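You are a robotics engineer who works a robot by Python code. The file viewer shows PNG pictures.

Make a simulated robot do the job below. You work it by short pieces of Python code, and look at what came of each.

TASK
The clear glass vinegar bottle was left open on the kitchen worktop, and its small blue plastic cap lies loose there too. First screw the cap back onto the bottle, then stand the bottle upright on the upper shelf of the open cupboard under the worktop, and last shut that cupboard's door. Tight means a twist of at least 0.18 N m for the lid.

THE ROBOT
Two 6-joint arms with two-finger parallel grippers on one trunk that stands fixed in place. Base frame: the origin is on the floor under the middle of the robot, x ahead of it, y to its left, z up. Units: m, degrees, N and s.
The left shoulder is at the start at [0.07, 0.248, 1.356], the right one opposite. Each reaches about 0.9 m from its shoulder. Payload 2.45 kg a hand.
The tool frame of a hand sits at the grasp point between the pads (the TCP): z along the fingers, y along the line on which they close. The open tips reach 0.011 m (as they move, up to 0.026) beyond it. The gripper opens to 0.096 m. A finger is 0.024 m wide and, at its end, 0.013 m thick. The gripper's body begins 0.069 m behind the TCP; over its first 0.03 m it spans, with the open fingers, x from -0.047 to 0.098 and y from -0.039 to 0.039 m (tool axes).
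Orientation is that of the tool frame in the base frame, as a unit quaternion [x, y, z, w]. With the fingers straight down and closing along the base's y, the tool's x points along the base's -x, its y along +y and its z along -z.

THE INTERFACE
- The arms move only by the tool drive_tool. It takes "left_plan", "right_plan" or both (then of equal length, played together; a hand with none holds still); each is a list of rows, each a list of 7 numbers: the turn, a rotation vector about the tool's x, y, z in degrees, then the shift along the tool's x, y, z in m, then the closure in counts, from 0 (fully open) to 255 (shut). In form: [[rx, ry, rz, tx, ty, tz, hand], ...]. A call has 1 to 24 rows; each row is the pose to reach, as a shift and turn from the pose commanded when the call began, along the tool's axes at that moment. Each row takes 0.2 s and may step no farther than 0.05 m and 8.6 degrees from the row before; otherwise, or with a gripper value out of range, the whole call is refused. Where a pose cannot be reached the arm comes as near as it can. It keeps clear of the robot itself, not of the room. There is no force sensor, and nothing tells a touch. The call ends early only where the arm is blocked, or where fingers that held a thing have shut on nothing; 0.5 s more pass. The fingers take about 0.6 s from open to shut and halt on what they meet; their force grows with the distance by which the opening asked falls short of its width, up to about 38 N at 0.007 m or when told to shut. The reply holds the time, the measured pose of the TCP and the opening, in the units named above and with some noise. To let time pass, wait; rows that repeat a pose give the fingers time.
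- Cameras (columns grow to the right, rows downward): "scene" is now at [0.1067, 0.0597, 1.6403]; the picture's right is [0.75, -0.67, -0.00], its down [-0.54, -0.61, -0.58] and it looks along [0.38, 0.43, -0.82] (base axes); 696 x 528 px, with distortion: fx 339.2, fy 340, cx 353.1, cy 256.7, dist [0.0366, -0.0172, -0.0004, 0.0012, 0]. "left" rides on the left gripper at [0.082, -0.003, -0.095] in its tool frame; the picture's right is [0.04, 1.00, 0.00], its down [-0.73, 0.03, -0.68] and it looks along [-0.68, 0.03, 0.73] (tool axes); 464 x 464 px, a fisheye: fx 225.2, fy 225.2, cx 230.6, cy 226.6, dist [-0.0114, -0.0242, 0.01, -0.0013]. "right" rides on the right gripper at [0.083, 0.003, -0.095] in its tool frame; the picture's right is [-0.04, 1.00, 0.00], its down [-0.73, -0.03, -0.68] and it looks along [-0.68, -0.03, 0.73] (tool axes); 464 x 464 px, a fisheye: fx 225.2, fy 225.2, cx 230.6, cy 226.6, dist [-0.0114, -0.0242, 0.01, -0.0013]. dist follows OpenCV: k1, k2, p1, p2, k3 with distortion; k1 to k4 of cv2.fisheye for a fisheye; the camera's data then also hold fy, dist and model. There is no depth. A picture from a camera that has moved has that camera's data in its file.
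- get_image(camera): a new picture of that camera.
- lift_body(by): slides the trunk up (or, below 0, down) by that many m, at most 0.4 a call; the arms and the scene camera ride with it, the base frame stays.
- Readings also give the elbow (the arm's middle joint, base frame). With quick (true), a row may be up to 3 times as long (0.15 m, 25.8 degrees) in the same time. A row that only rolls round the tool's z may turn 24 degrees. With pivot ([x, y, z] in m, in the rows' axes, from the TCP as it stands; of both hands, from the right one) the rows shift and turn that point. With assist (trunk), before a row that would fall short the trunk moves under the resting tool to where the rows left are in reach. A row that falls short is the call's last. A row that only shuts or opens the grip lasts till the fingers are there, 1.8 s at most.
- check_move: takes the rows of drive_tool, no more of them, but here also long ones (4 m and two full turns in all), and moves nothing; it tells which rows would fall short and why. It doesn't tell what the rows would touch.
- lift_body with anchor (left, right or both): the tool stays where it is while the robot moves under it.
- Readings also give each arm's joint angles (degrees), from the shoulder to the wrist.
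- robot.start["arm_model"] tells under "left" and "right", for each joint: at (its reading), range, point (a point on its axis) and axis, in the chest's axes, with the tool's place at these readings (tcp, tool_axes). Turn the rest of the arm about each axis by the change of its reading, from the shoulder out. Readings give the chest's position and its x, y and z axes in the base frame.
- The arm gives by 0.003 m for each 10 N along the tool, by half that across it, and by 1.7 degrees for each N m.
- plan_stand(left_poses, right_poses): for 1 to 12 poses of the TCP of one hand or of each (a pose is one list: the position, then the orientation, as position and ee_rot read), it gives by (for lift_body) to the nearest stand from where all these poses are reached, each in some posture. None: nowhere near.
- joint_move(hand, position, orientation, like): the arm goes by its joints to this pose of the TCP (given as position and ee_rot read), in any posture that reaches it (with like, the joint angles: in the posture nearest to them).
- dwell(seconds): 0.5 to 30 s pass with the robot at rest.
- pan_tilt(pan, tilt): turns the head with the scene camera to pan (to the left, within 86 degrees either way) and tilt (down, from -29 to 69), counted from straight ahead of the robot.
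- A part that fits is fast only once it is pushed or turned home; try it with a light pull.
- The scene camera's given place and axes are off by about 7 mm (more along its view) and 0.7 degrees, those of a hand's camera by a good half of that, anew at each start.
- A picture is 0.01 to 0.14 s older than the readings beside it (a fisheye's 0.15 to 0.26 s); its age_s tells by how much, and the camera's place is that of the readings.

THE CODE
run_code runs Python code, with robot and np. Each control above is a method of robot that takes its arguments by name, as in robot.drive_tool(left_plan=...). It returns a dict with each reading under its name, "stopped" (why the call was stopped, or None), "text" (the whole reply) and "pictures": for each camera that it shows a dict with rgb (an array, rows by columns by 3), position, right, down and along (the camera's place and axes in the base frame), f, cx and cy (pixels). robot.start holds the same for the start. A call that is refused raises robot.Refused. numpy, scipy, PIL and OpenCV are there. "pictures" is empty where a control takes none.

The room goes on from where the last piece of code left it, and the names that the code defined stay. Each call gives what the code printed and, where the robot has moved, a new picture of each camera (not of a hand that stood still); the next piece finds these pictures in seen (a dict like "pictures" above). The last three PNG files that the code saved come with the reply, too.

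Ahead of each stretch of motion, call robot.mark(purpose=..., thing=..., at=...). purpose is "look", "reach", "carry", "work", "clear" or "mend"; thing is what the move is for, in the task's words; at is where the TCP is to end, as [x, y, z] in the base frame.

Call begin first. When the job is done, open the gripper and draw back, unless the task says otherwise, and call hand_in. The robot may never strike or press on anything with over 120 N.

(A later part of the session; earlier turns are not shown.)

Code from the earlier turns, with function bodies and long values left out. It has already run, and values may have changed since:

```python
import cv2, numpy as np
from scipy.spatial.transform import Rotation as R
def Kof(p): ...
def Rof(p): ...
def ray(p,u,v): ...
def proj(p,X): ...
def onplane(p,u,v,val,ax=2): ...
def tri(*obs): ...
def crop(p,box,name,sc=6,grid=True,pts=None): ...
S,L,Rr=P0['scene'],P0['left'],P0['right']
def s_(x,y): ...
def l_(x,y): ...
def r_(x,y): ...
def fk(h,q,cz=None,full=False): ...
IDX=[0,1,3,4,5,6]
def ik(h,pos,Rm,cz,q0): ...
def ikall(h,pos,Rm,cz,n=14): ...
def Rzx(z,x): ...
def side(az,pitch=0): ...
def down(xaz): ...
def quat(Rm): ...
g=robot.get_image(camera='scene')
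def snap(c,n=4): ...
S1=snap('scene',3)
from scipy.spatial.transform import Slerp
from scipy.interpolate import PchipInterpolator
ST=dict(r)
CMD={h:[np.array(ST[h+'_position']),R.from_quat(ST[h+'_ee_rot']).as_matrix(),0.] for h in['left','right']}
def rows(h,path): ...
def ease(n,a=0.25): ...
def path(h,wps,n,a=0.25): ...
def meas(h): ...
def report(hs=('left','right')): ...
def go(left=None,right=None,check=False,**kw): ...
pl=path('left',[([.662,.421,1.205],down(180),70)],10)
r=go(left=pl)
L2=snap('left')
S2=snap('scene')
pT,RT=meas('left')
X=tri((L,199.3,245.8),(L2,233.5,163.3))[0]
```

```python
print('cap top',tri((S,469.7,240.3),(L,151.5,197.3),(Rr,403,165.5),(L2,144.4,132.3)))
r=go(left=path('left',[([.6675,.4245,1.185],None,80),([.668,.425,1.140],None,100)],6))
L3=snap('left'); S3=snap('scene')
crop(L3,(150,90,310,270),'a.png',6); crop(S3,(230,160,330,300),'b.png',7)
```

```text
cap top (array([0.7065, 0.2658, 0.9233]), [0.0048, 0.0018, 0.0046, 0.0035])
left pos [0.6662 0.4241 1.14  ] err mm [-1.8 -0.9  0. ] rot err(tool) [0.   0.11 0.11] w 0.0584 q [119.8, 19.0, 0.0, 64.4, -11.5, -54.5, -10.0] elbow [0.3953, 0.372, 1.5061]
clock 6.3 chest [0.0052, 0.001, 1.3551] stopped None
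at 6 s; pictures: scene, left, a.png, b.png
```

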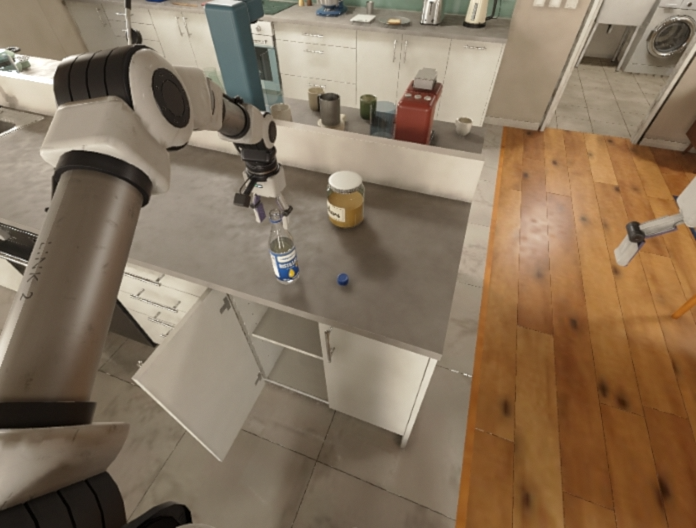

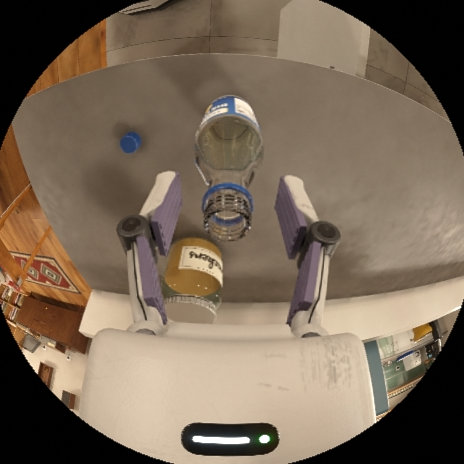

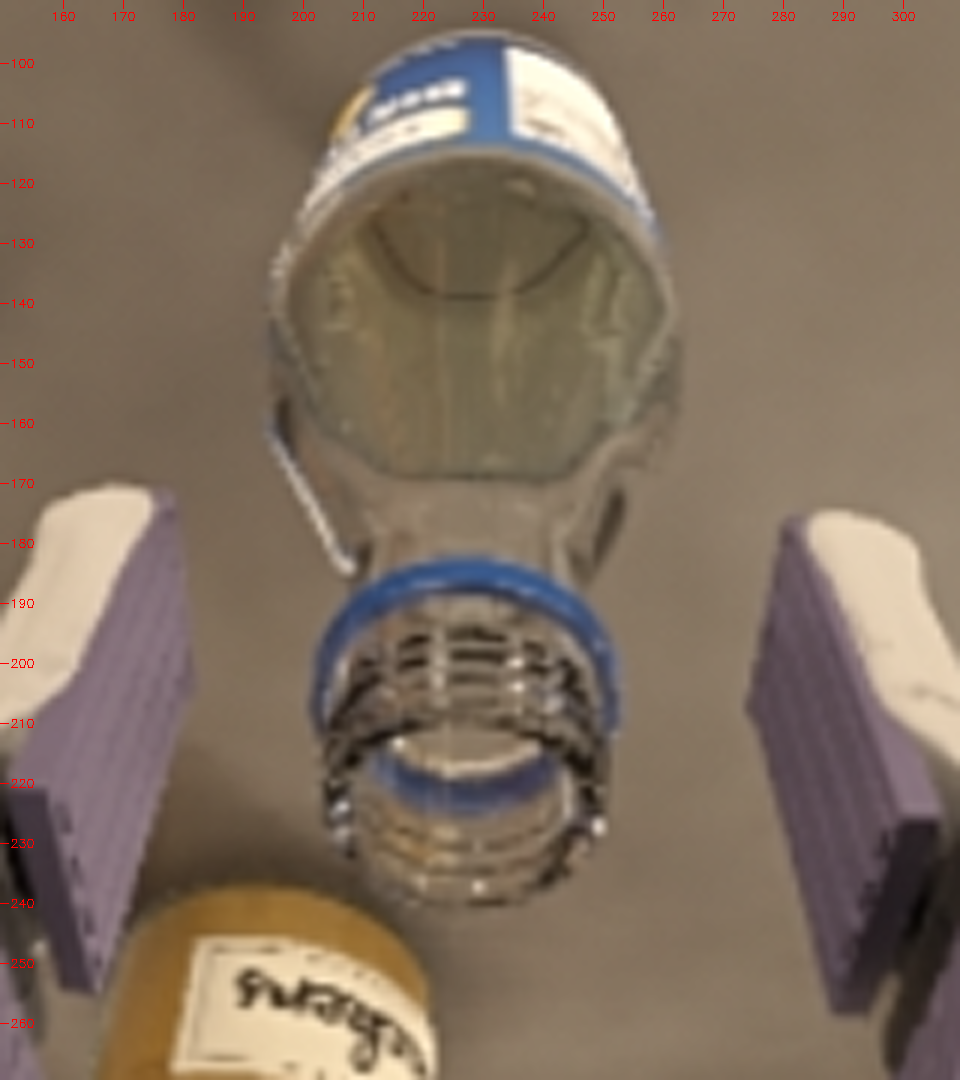

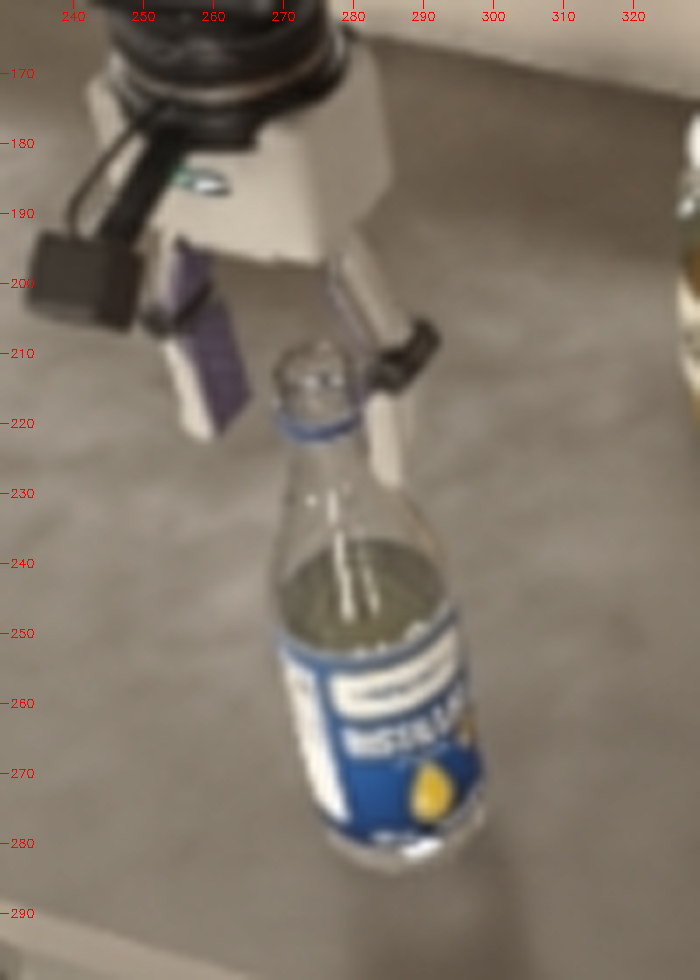

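```python
print('ring',tri((L,199.3,245.8),(L2,233.5,163.3),(L3,227.5,204.5)),tri((L2,233.5,163.3),(L3,227.5,204.5)))
print('mouth',tri((L2,233.2,173.3),(L3,226.8,223.5)))
r=go(left=[(CMD['left'][0],CMD['left'][1],255)])
B=np.array([.66,.12]); RG=side(60); pre=np.r_[B,.985]-0.085*RG[:,2]
qR=np.array(ST['right_joint angles']); qe,e=ik('right',pre,RG,1.355,[80,-21,0,59,143,-70,10]); print(qe,e)
def jpath(h,qs,pend,Rend,n,g=None,a=.2):
    cz=ST['chest position'][2]; u=ease(n,a); qs=np.array(qs,float)
    Q=PchipInterpolator(np.linspace(0,1,len(qs)),qs)(u)
    p0,R0=fk(h,qs[0],cz); p1,R1=fk(h,qs[-1],cz)
    d0=CMD[h][0]-p0; d1=pend-p1; r0=R.from_matrix(CMD[h][1]@R0.T).as_rotvec(); r1=R.from_matrix(Rend@R1.T).as_rotvec()
    g=CMD[h][2] if g is None else g; out=[]
    for t,q in zip(u,Q):
        p,Rm=fk(h,q,cz); out.append((p+d0*(1-t)+d1*t,R.from_rotvec(r0*(1-t)+r1*t).as_matrix()@Rm,CMD[h][2]*(1-t)+g*t))
    return out
def show(h,pp,cz=None,q=None):
    cz=cz or ST['chest position'][2]; q=np.array(ST[h+'_joint angles']) if q is None else q; pv=CMD[h]
    for w in pp:
        q,e=ik(h,w[0],w[1],cz,q); pts=fk(h,q,cz,True)[2]
        print(w[0].round(3),'z',w[1][:,2].round(2),'x',w[1][:,0].round(2),'st %.3f %.1f'%(np.linalg.norm(w[0]-pv[0]),np.degrees(R.from_matrix(pv[1].T@w[1]).magnitude())),q[IDX].round(0),'%.3f'%e,'el',pts[3].round(2)); pv=w
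    return q
pr=jpath('right',[qR,qe],pre,RG,24); show('right',pr)
print(np.degrees(R.from_matrix(CMD['right'][1].T@RG).magnitude()))
```

```text
ring (array([0.666 , 0.421 , 1.1272]), [0.0002, 0.0002, 0.0001]) (array([0.6664, 0.4211, 1.1266]), [0.0001, 0.0001])
mouth (array([0.6674, 0.4208, 1.1429]), [0.0, 0.0])
left pos [0.6671 0.4246 1.1407] err mm [-0.9 -0.4  0.7] rot err(tool) [-0.11  0.23 -0.  ] w 0.0266 q [119.5, 18.8, 0.0, 63.7, -11.4, -55.0, -10.0] elbow [0.3933, 0.3694, 1.5065]
clock 7.6 chest [0.0047, 0.001, 1.3551] stopped None
[ 83.8627 -13.53     0.      73.5377 132.8467 -81.7697   6.6907] 4.252616966528147e-16
[ 0.564 -0.245  1.321] z [-0.01  0.01 -1.  ] x [-1.    0.01  0.01] st 0.004 0.8 [150.  -0.  92.   1. -58.   0.] 0.000 el [ 0.28 -0.25  1.67]
[ 0.564 -0.238  1.313] z [-0.03  0.04 -1.  ] x [-1.    0.03  0.03] st 0.011 2.3 [149.  -0.  92.   3. -59.   0.] 0.000 el [ 0.29 -0.25  1.66]
[ 0.564 -0.225  1.301] z [-0.06  0.09 -0.99] x [-1.    0.06  0.06] st 0.018 3.9 [147.  -1.  91.   7. -59.   0.] 0.000 el [ 0.3  -0.24  1.65]
[ 0.563 -0.207  1.284] z [-0.1   0.16 -0.98] x [-0.99  0.1   0.12] st 0.024 5.4 [145.  -1.  91.  12. -60.   1.] 0.000 el [ 0.31 -0.24  1.64]
[ 0.563 -0.184  1.264] z [-0.15  0.24 -0.96] x [-0.97  0.15  0.19] st 0.030 6.9 [142.  -2.  90.  18. -62.   1.] 0.000 el [ 0.33 -0.24  1.63]
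[ 0.563 -0.16   1.244] z [-0.19  0.34 -0.92] x [-0.94  0.2   0.26] st 0.032 7.4 [138.  -3.  89.  25. -63.   1.] 0.000 el [ 0.35 -0.23  1.61]
[ 0.563 -0.136  1.226] z [-0.22  0.43 -0.88] x [-0.91  0.23  0.34] st 0.031 7.4 [135.  -3.  88.  32. -64.   2.] 0.000 el [ 0.36 -0.23  1.6 ]
[ 0.564 -0.112  1.209] z [-0.24  0.52 -0.82] x [-0.87  0.27  0.42] st 0.029 7.4 [131.  -4.  87.  39. -65.   2.] 0.000 el [ 0.37 -0.22  1.58]
[ 0.566 -0.089  1.192] z [-0.25  0.6  -0.76] x [-0.82  0.29  0.5 ] st 0.028 7.4 [128.  -5.  86.  46. -66.   3.] 0.000 el [ 0.39 -0.22  1.56]
[ 0.569 -0.067  1.177] z [-0.25  0.68 -0.69] x [-0.76  0.31  0.57] st 0.027 7.4 [124.  -5.  85.  52. -68.   3.] 0.000 el [ 0.4  -0.21  1.54]
[ 0.572 -0.046  1.162] z [-0.23  0.75 -0.62] x [-0.7   0.31  0.65] st 0.026 7.3 [121.  -6.  84.  59. -69.   3.] 0.000 el [ 0.41 -0.21  1.52]
[ 0.576 -0.027  1.148] z [-0.21  0.82 -0.54] x [-0.63  0.31  0.71] st 0.024 7.3 [117.  -7.  83.  66. -70.   4.] 0.000 el [ 0.42 -0.2   1.5 ]
[ 0.581 -0.01   1.133] z [-0.17  0.87 -0.46] x [-0.56  0.3   0.77] st 0.023 7.3 [114.  -7.  82.  73. -71.   4.] 0.000 el [ 0.42 -0.2   1.48]
[0.586 0.005 1.119] z [-0.12  0.91 -0.39] x [-0.49  0.29  0.82] st 0.022 7.3 [110.  -8.  81.  80. -72.   4.] 0.000 el [ 0.43 -0.19  1.46]
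[0.592 0.019 1.104] z [-0.06  0.95 -0.32] x [-0.42  0.27  0.87] st 0.021 7.3 [107.  -9.  80.  87. -74.   5.] 0.000 el [ 0.44 -0.19  1.43]
[0.598 0.03  1.089] z [ 0.01  0.97 -0.25] x [-0.34  0.24  0.91] st 0.020 7.2 [103. -10.  79.  94. -75.   5.] 0.000 el [ 0.44 -0.19  1.41]
[0.603 0.038 1.073] z [ 0.09  0.98 -0.18] x [-0.27  0.2   0.94] st 0.019 7.2 [100. -10.  78. 101. -76.   5.] 0.000 el [ 0.44 -0.18  1.39]
[0.608 0.044 1.056] z [ 0.17  0.98 -0.13] x [-0.2   0.16  0.97] st 0.019 7.2 [ 96. -11.  77. 108. -77.   6.] 0.000 el [ 0.44 -0.18  1.37]
[0.613 0.048 1.037] z [ 0.26  0.96 -0.08] x [-0.14  0.12  0.98] st 0.019 7.2 [ 93. -12.  76. 115. -78.   6.] 0.000 el [ 0.44 -0.17  1.34]
[0.616 0.049 1.019] z [ 0.35  0.94 -0.04] x [-0.09  0.08  0.99] st 0.018 6.7 [ 90. -12.  75. 121. -80.   6.] 0.000 el [ 0.44 -0.17  1.32]
[0.617 0.049 1.005] z [ 0.41  0.91 -0.02] x [-0.05  0.04  1.  ] st 0.015 5.2 [ 87. -13.  74. 126. -81.   6.] 0.000 el [ 0.44 -0.16  1.31]
[0.617 0.048 0.994] z [ 0.46  0.89 -0.01] x [-0.02  0.02  1.  ] st 0.011 3.7 [ 85. -13.  74. 130. -81.   7.] 0.000 el [ 0.43 -0.16  1.29]
[0.618 0.047 0.987] z [ 0.49  0.87 -0.  ] x [-0.  0.  1.] st 0.007 2.2 [ 84. -13.  74. 132. -82.   7.] 0.000 el [ 0.43 -0.16  1.29]
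[0.618 0.046 0.985] z [ 0.5   0.87 -0.  ] x [-0.  0.  1.] st 0.002 0.7 [ 84. -14.  74. 133. -82.   7.] 0.000 el [ 0.43 -0.16  1.29]
138.59037789072914
at 8 s; pictures: scene, left
```

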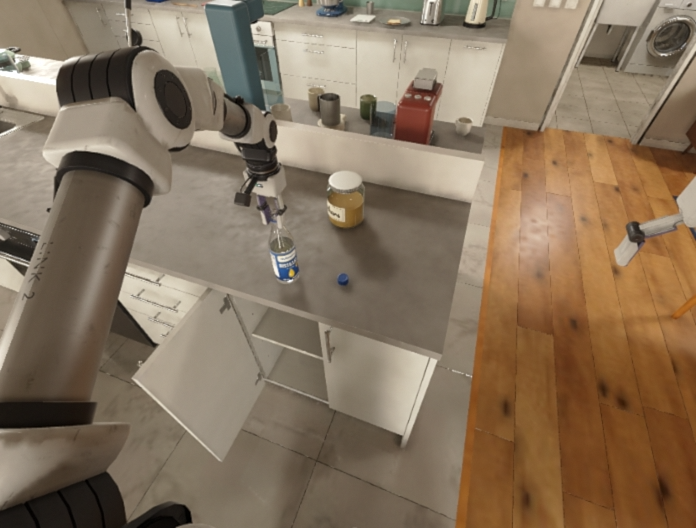

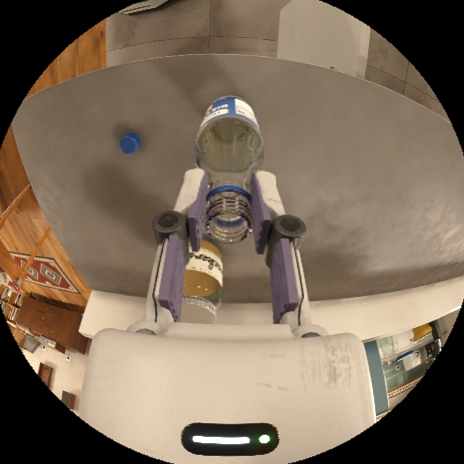

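```python
L4=snap('left',2)
pl=path('left',[([.668,.423,1.165],None,255),([.665,.37,1.188],None,255),([.661,.20,1.185],None,255),([.660,.12,1.153],None,255)],24)
go(left=pl,right=pr,check=True)
robot.mark(purpose='carry',thing='vinegar bottle',at=[.66,.12,1.14])
r=go(left=pl,right=pr)
L5=snap('left'); S5=snap('scene'); R5=snap('right')
crop(R5,(110,100,350,400),'a.png',3); crop(S5,(330,170,530,370),'b.png',5)
```

```text
every row is in reach
left pos [0.6569 0.1196 1.1538] err mm [-3.1 -0.4  0.8] rot err(tool) [ 0.    0.23 -0.  ] w 0.0266 q [123.9, -14.9, 0.0, 71.5, 10.5, -52.0, 5.9] elbow [0.389, 0.1492, 1.5278]
right pos [0.6156 0.0462 0.9848] err mm [-1.9 -0.2 -0.2] rot err(tool) [ 0.27 -0.15 -0.1 ] w 0.0959 q [84.7, -13.7, 0.0, 75.7, 133.1, -82.8, 5.4] elbow [0.4297, -0.1618, 1.2911]
clock 13.5 chest [0.0086, 0.0001, 1.3553] stopped None
at 14 s; pictures: scene, right, left, a.png, b.png
```

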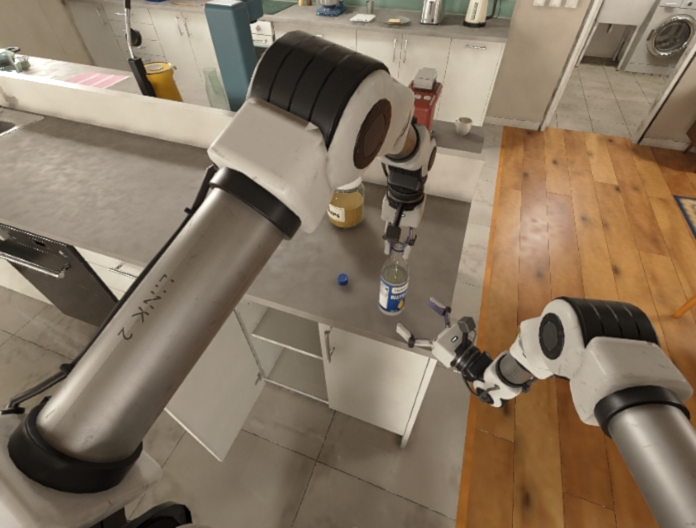

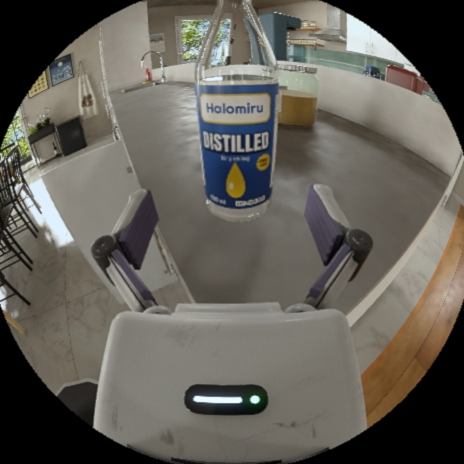

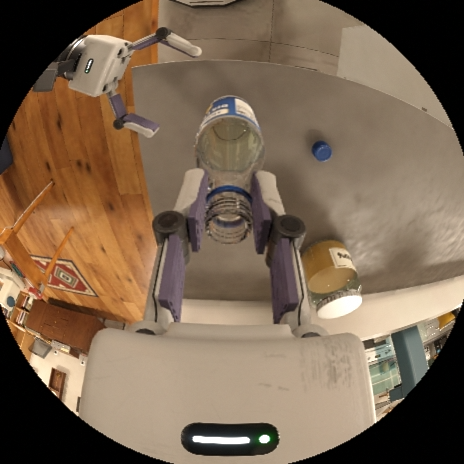

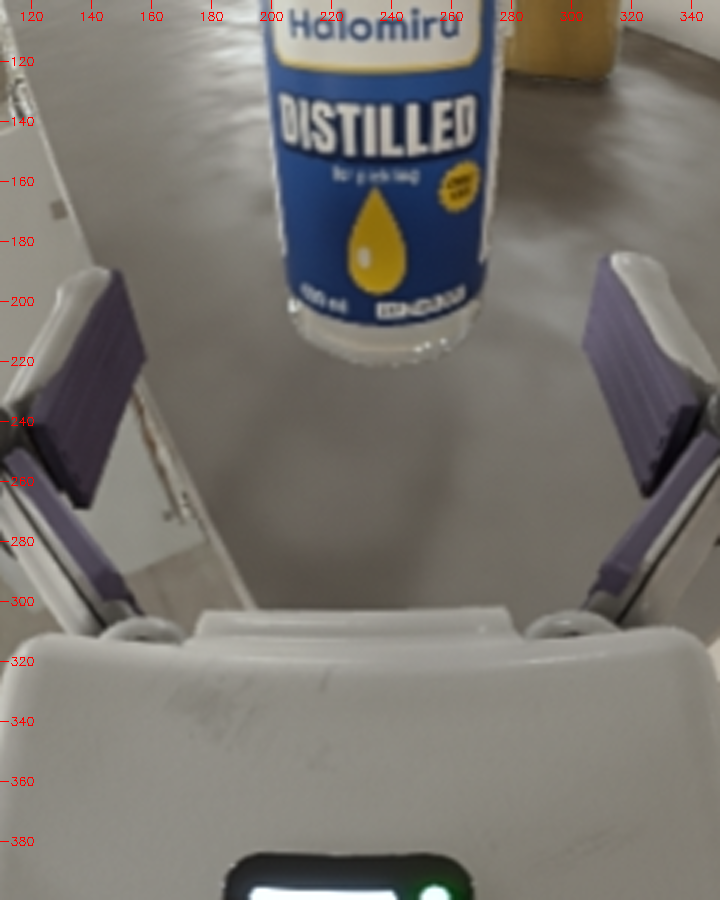

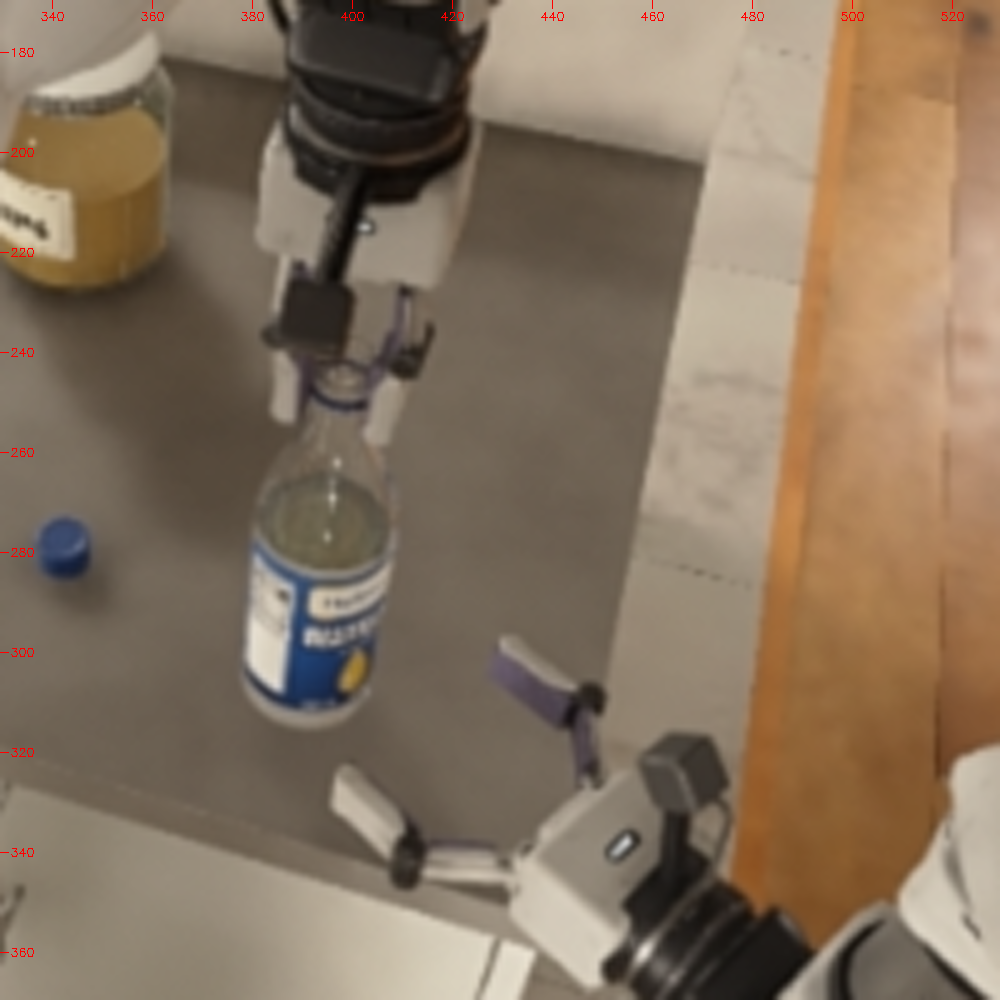

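```python
crop(R5,(170,0,310,230),'a.png',5,pts=np.vstack([proj(R5,[[.657,.12,z] for z in np.arange(.92,1.15,.01)])]))
pT,RT=meas('right')
for x in(.012,-.012):
    print(proj(R5,[pT+RT@np.array([x,y,.011]) for y in(-.048,0,.048)]).round(1).tolist())
def cyl(p,a,b,rad=None):
    o,d1=ray(p,*a); _,d2=ray(p,*b); a1=np.arctan2(d1[1],d1[0]);a2=np.arctan2(d2[1],d2[0]); am=(a1+a2)/2; h=abs(a1-a2)/2
    D=np.linalg.norm(o[:2]-meas('left')[0][:2]) if rad is None else rad/np.sin(h)
    return o[:2]+D*np.array([np.cos(am),np.sin(am)]),D*np.sin(h)
print(cyl(R5,(202.5,180),(274.5,180)),cyl(R5,(197,110),(278.5,110)))
```

```text
[[147.8, 194.9], [227.6, 190.6], [309.3, 189.6]]
[[157.2, 224.5], [229.3, 222.2], [302.8, 220.2]]
(array([0.6642, 0.1155]), np.float64(0.03302710584528162)) (array([0.6648, 0.1151]), np.float64(0.0318492899006915))
at 14 s; pictures: a.png
```

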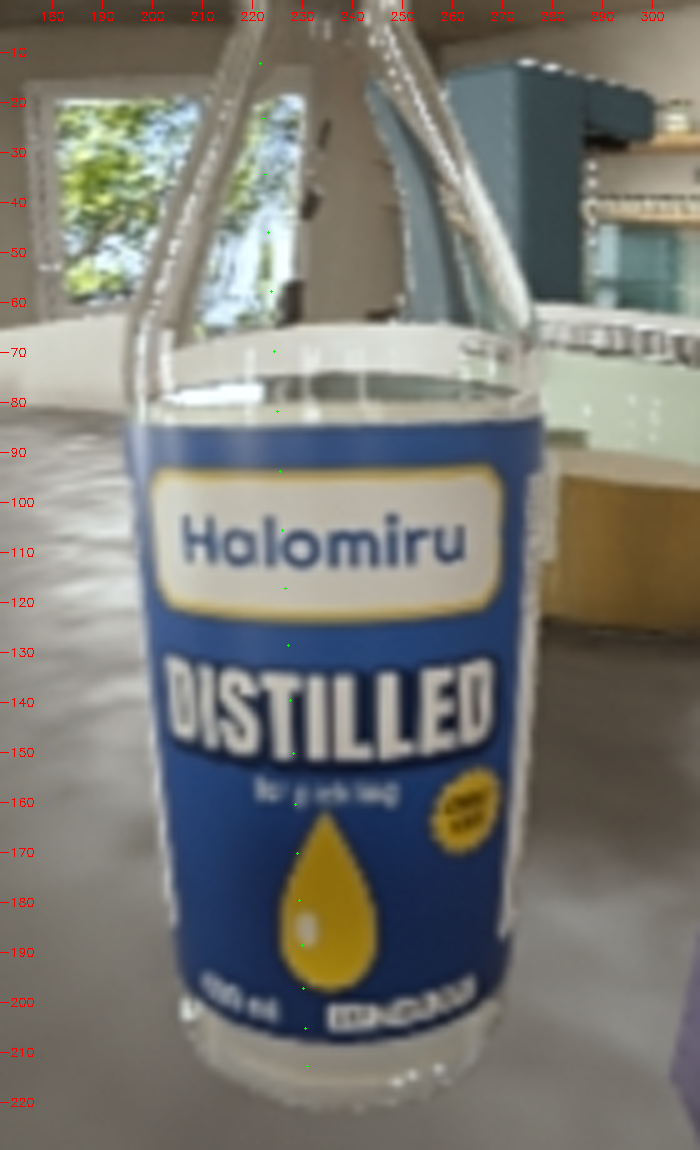

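```python
pl=path('left',[([.660,.12,1.139],None,255)],5); pl+= [pl[-1]]*3
pr=path('right',[(np.array([.6645,.1162,.98])-0.05*RG[:,2],None,0),([.6645,.1162,.98],None,20)],8)
r=go(left=pl,right=pr)
L6=snap('left'); S6=snap('scene'); R6=snap('right')
crop(R6,(110,70,350,330),'a.png',4); crop(S6,(350,220,480,350),'b.png',7); crop(L6,(150,70,310,260),'c.png',5)
```

```text
left pos [0.6565 0.118  1.1406] err mm [-3.5 -2.   1.6] rot err(tool) [ 0.    0.23 -0.  ] w 0.0266 q [122.4, -15.0, 0.0, 71.2, 10.3, -50.8, 6.1] elbow [0.394, 0.1493, 1.5258]
right pos [0.6629 0.115  0.9808] err mm [-1.6 -1.2  0.8] rot err(tool) [0.16 0.04 0.07] w 0.0889 q [78.7, -18.6, 0.0, 55.4, 134.9, -70.4, 13.8] elbow [0.4145, -0.1287, 1.255]
clock 15.5 chest [0.0081, 0.0003, 1.3554] stopped None
at 15 s; pictures: scene, right, left, a.png, b.png, c.png
```

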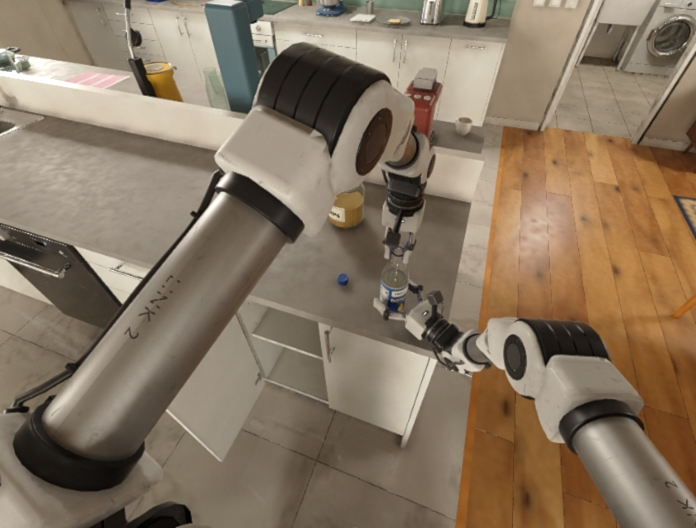

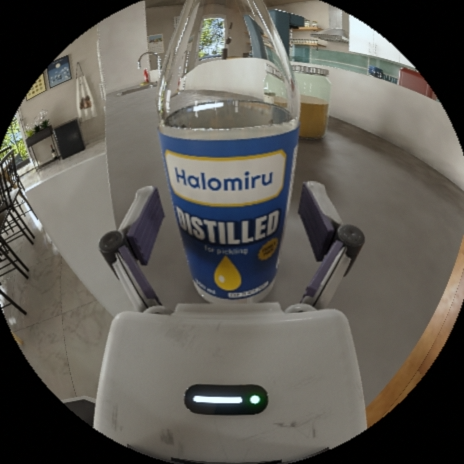

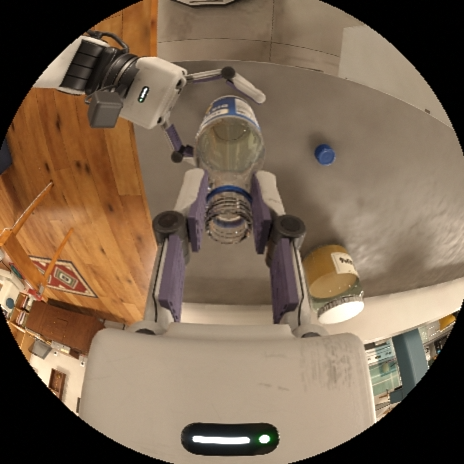

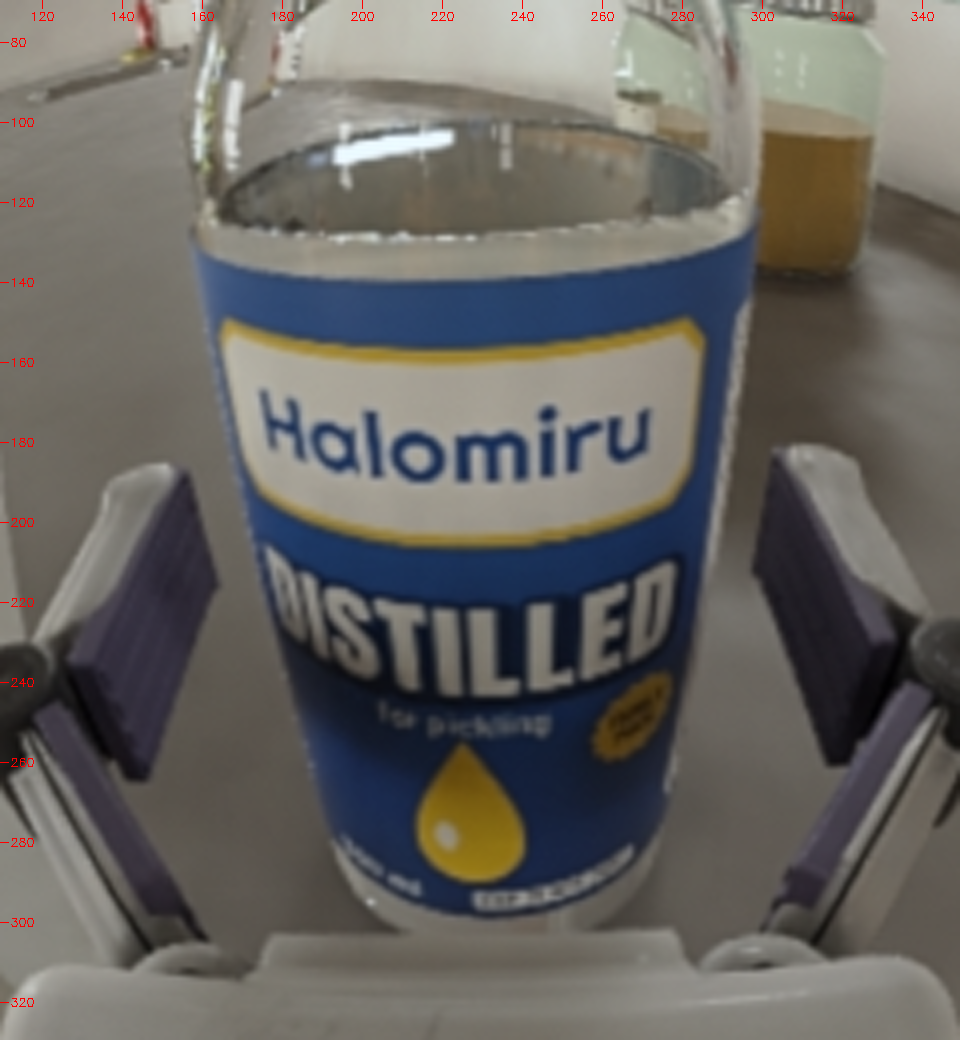

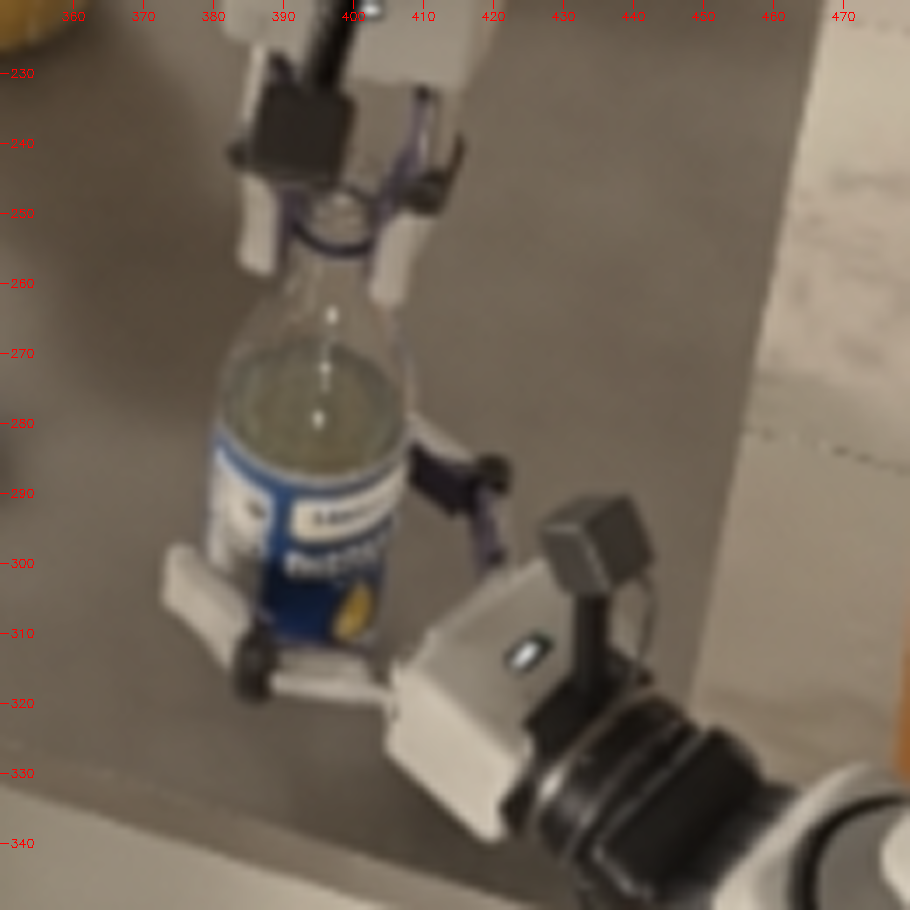

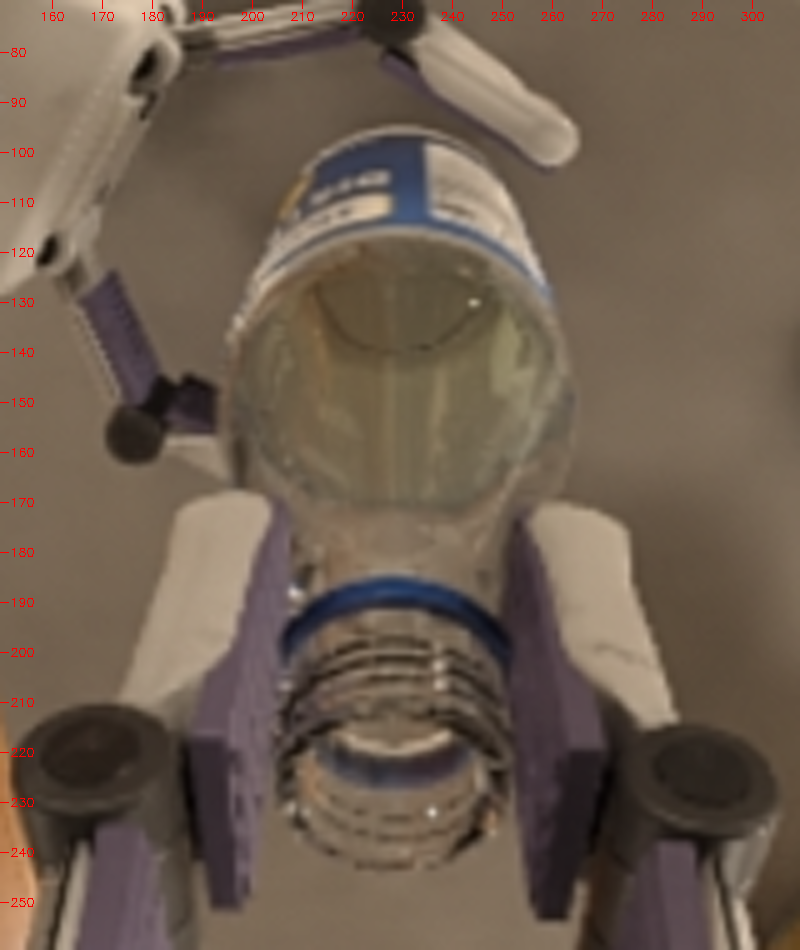

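```python
print(cyl(R6,(172,200),(289.5,200),.032),meas('right')[0])
cl,cr=CMD['left'],CMD['right']
robot.mark(purpose='reach',thing='vinegar bottle',at=[.663,.115,.98])
r=go(left=[(cl[0],cl[1],110),(cl[0],cl[1],110)],right=[(cr[0],cr[1],55),(cr[0],cr[1],255)])
L7=snap('left'); S7=snap('scene'); R7=snap('right'); M7=meas('left')
crop(R7,(110,70,350,330),'a.png',4);  crop(L7,(150,70,310,260),'c.png',6)
```

```text
(array([0.6678, 0.1215]), np.float64(0.032)) [0.6629 0.115  0.9808]
left pos [0.6578 0.1192 1.1388] err mm [-2.2 -0.8 -0.2] rot err(tool) [ 0.    0.34 -0.  ] w 0.0547 q [122.3, -15.0, 0.0, 71.2, 10.3, -50.7, 6.1] elbow [0.3954, 0.1482, 1.5205]
right pos [0.6631 0.1145 0.9804] err mm [-1.4 -1.7  0.4] rot err(tool) [0.27 0.01 0.18] w 0.0647 q [78.7, -18.6, 0.0, 55.5, 135.0, -70.3, 13.9] elbow [0.4151, -0.1294, 1.254]
clock 16.8 chest [0.0082, 0.0003, 1.3553] stopped None
at 17 s; pictures: scene, right, left, a.png, c.png
```

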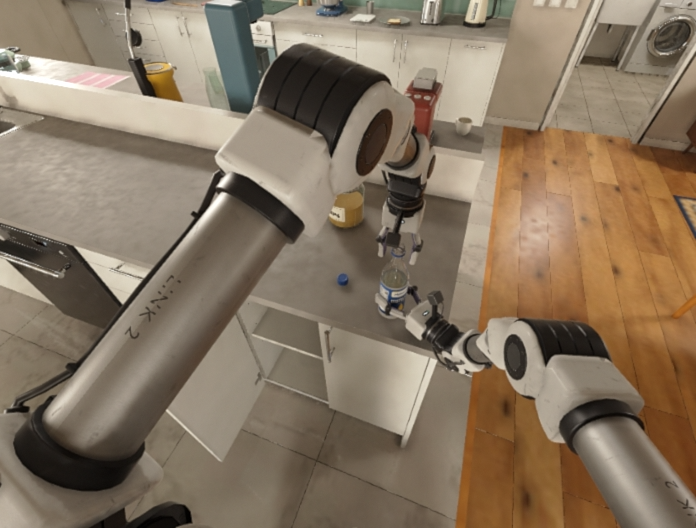

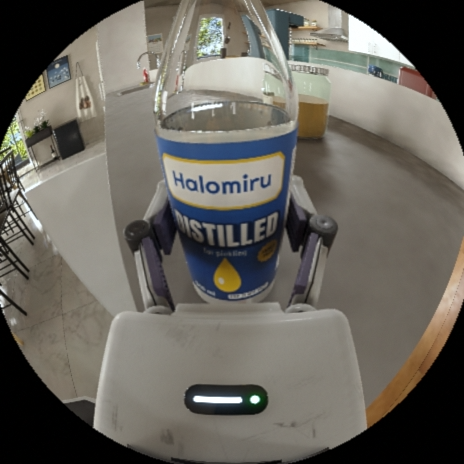

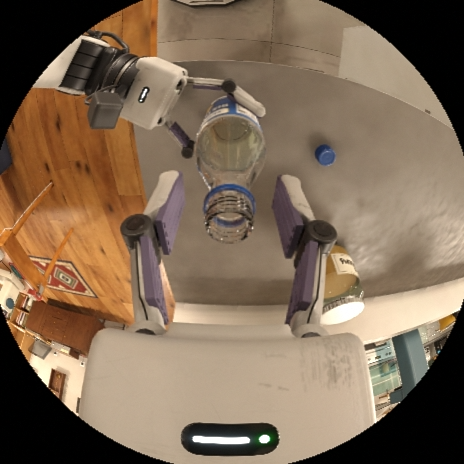

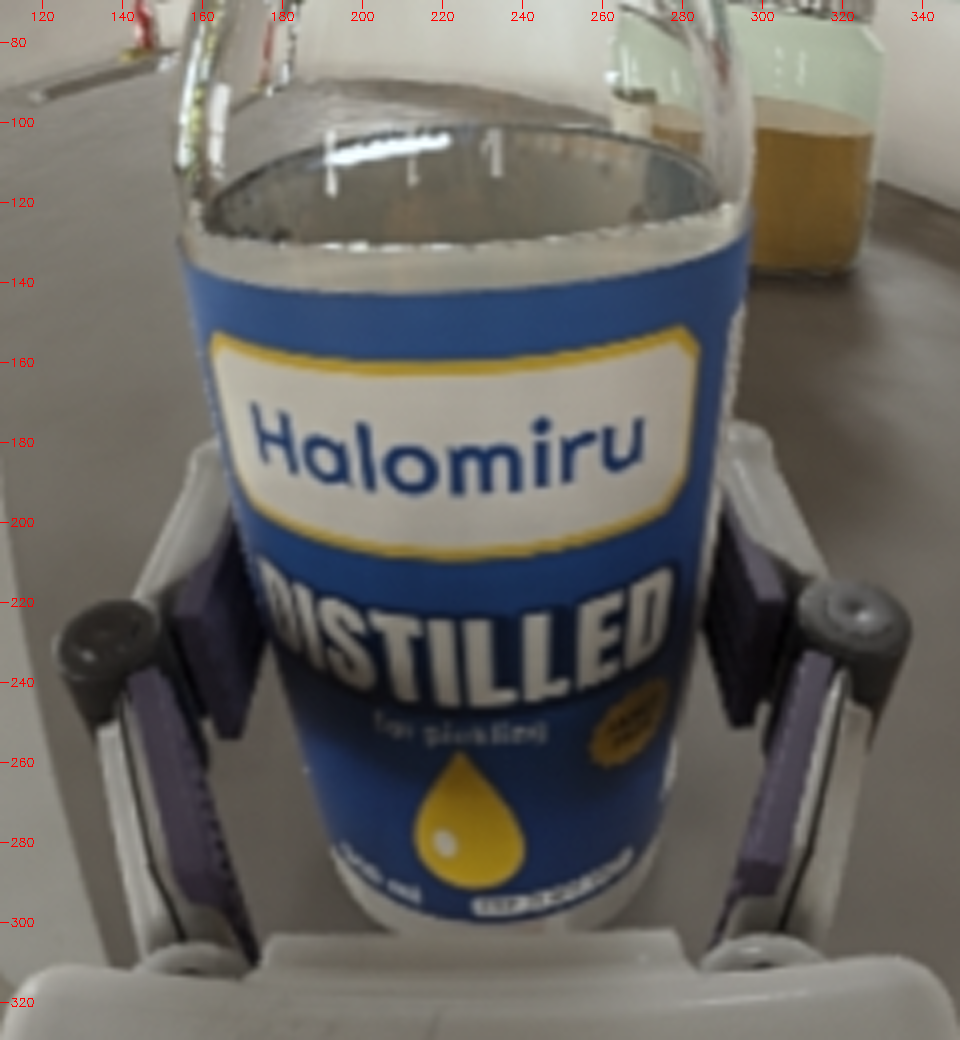

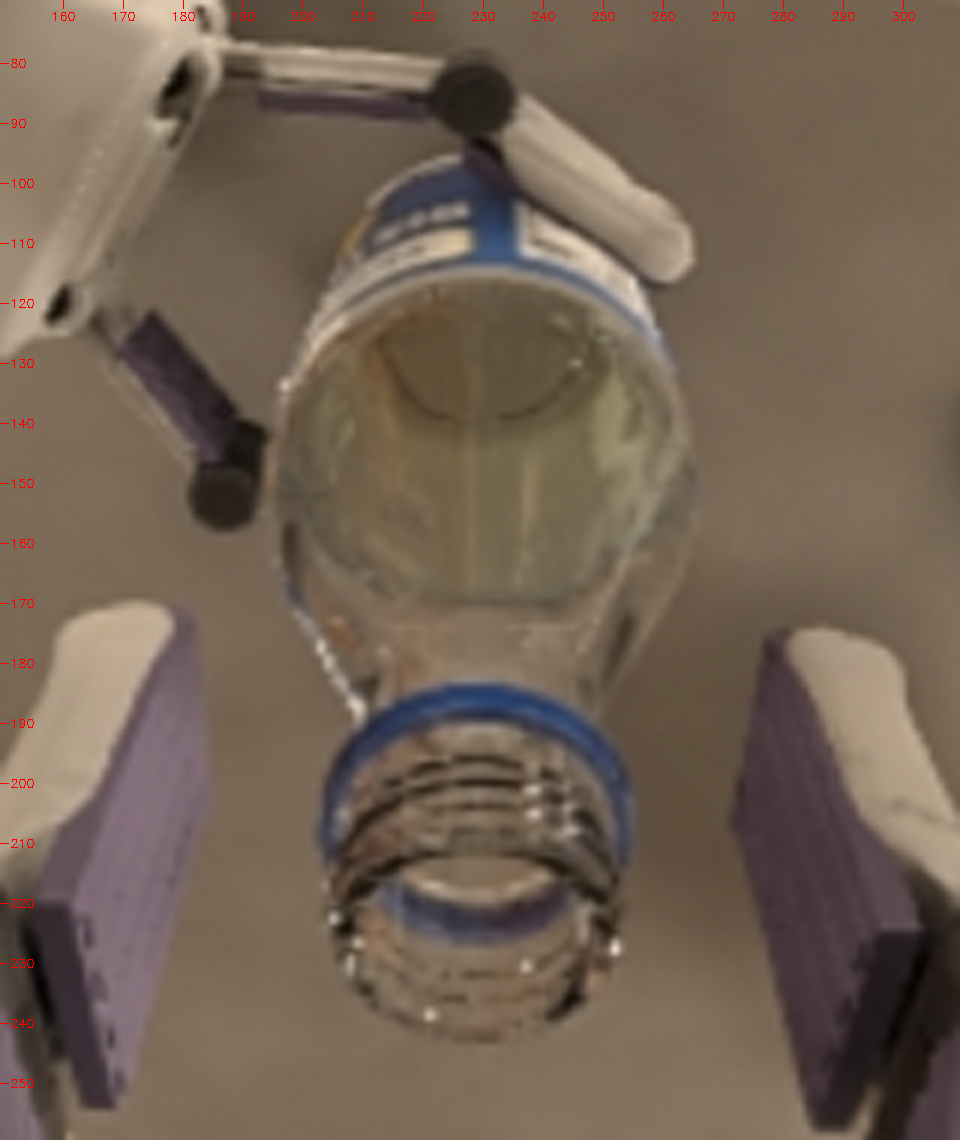

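```python
crop(L7,(295,128,355,183),'c.png',12)
def tpath(h,pts,Rfun,g,n,a=.2):
    W=np.array([CMD[h][0]]+[np.array(p,float) for p in pts]); s=np.r_[0,np.cumsum(np.linalg.norm(np.diff(W,axis=0),axis=1))]; s/=s[-1]
    u=np.clip(ease(n,a),0,1); P=PchipInterpolator(s,W)(u)
    return [(p,Rfun(t),CMD[h][2]+(g-CMD[h][2])*t) for p,t in zip(P,u)]
pl=tpath('left',[[.661,.123,1.18],[.683,.19,1.19],[.706,.26,1.12],[.709,.268,.99]],lambda t:down(180+158*t),110,23,a=.17)
go(left=pl,check=True)
robot.mark(purpose='reach',thing='blue cap',at=[.707,.267,.933])
r=go(left=pl)
L8=snap('left'); S8=snap('scene'); R8=snap('right'); M8=meas('left')
crop(L8,(150,90,310,250),'a.png',6); crop(S8,(300,210,430,340),'b.png',7)
```

```text
every row is in reach
left pos [0.7073 0.2664 0.9895] err mm [-1.7 -1.6 -0.5] rot err(tool) [-0.27 -0.18 -0.1 ] w 0.0547 q [98.5, 1.7, 0.0, 49.2, -0.3, -49.2, 156.5] elbow [0.4445, 0.2585, 1.3806]
clock 22.0 chest [0.0071, 0.0014, 1.3547] stopped None
at 22 s; pictures: scene, right, left, c.png, a.png, b.png
```

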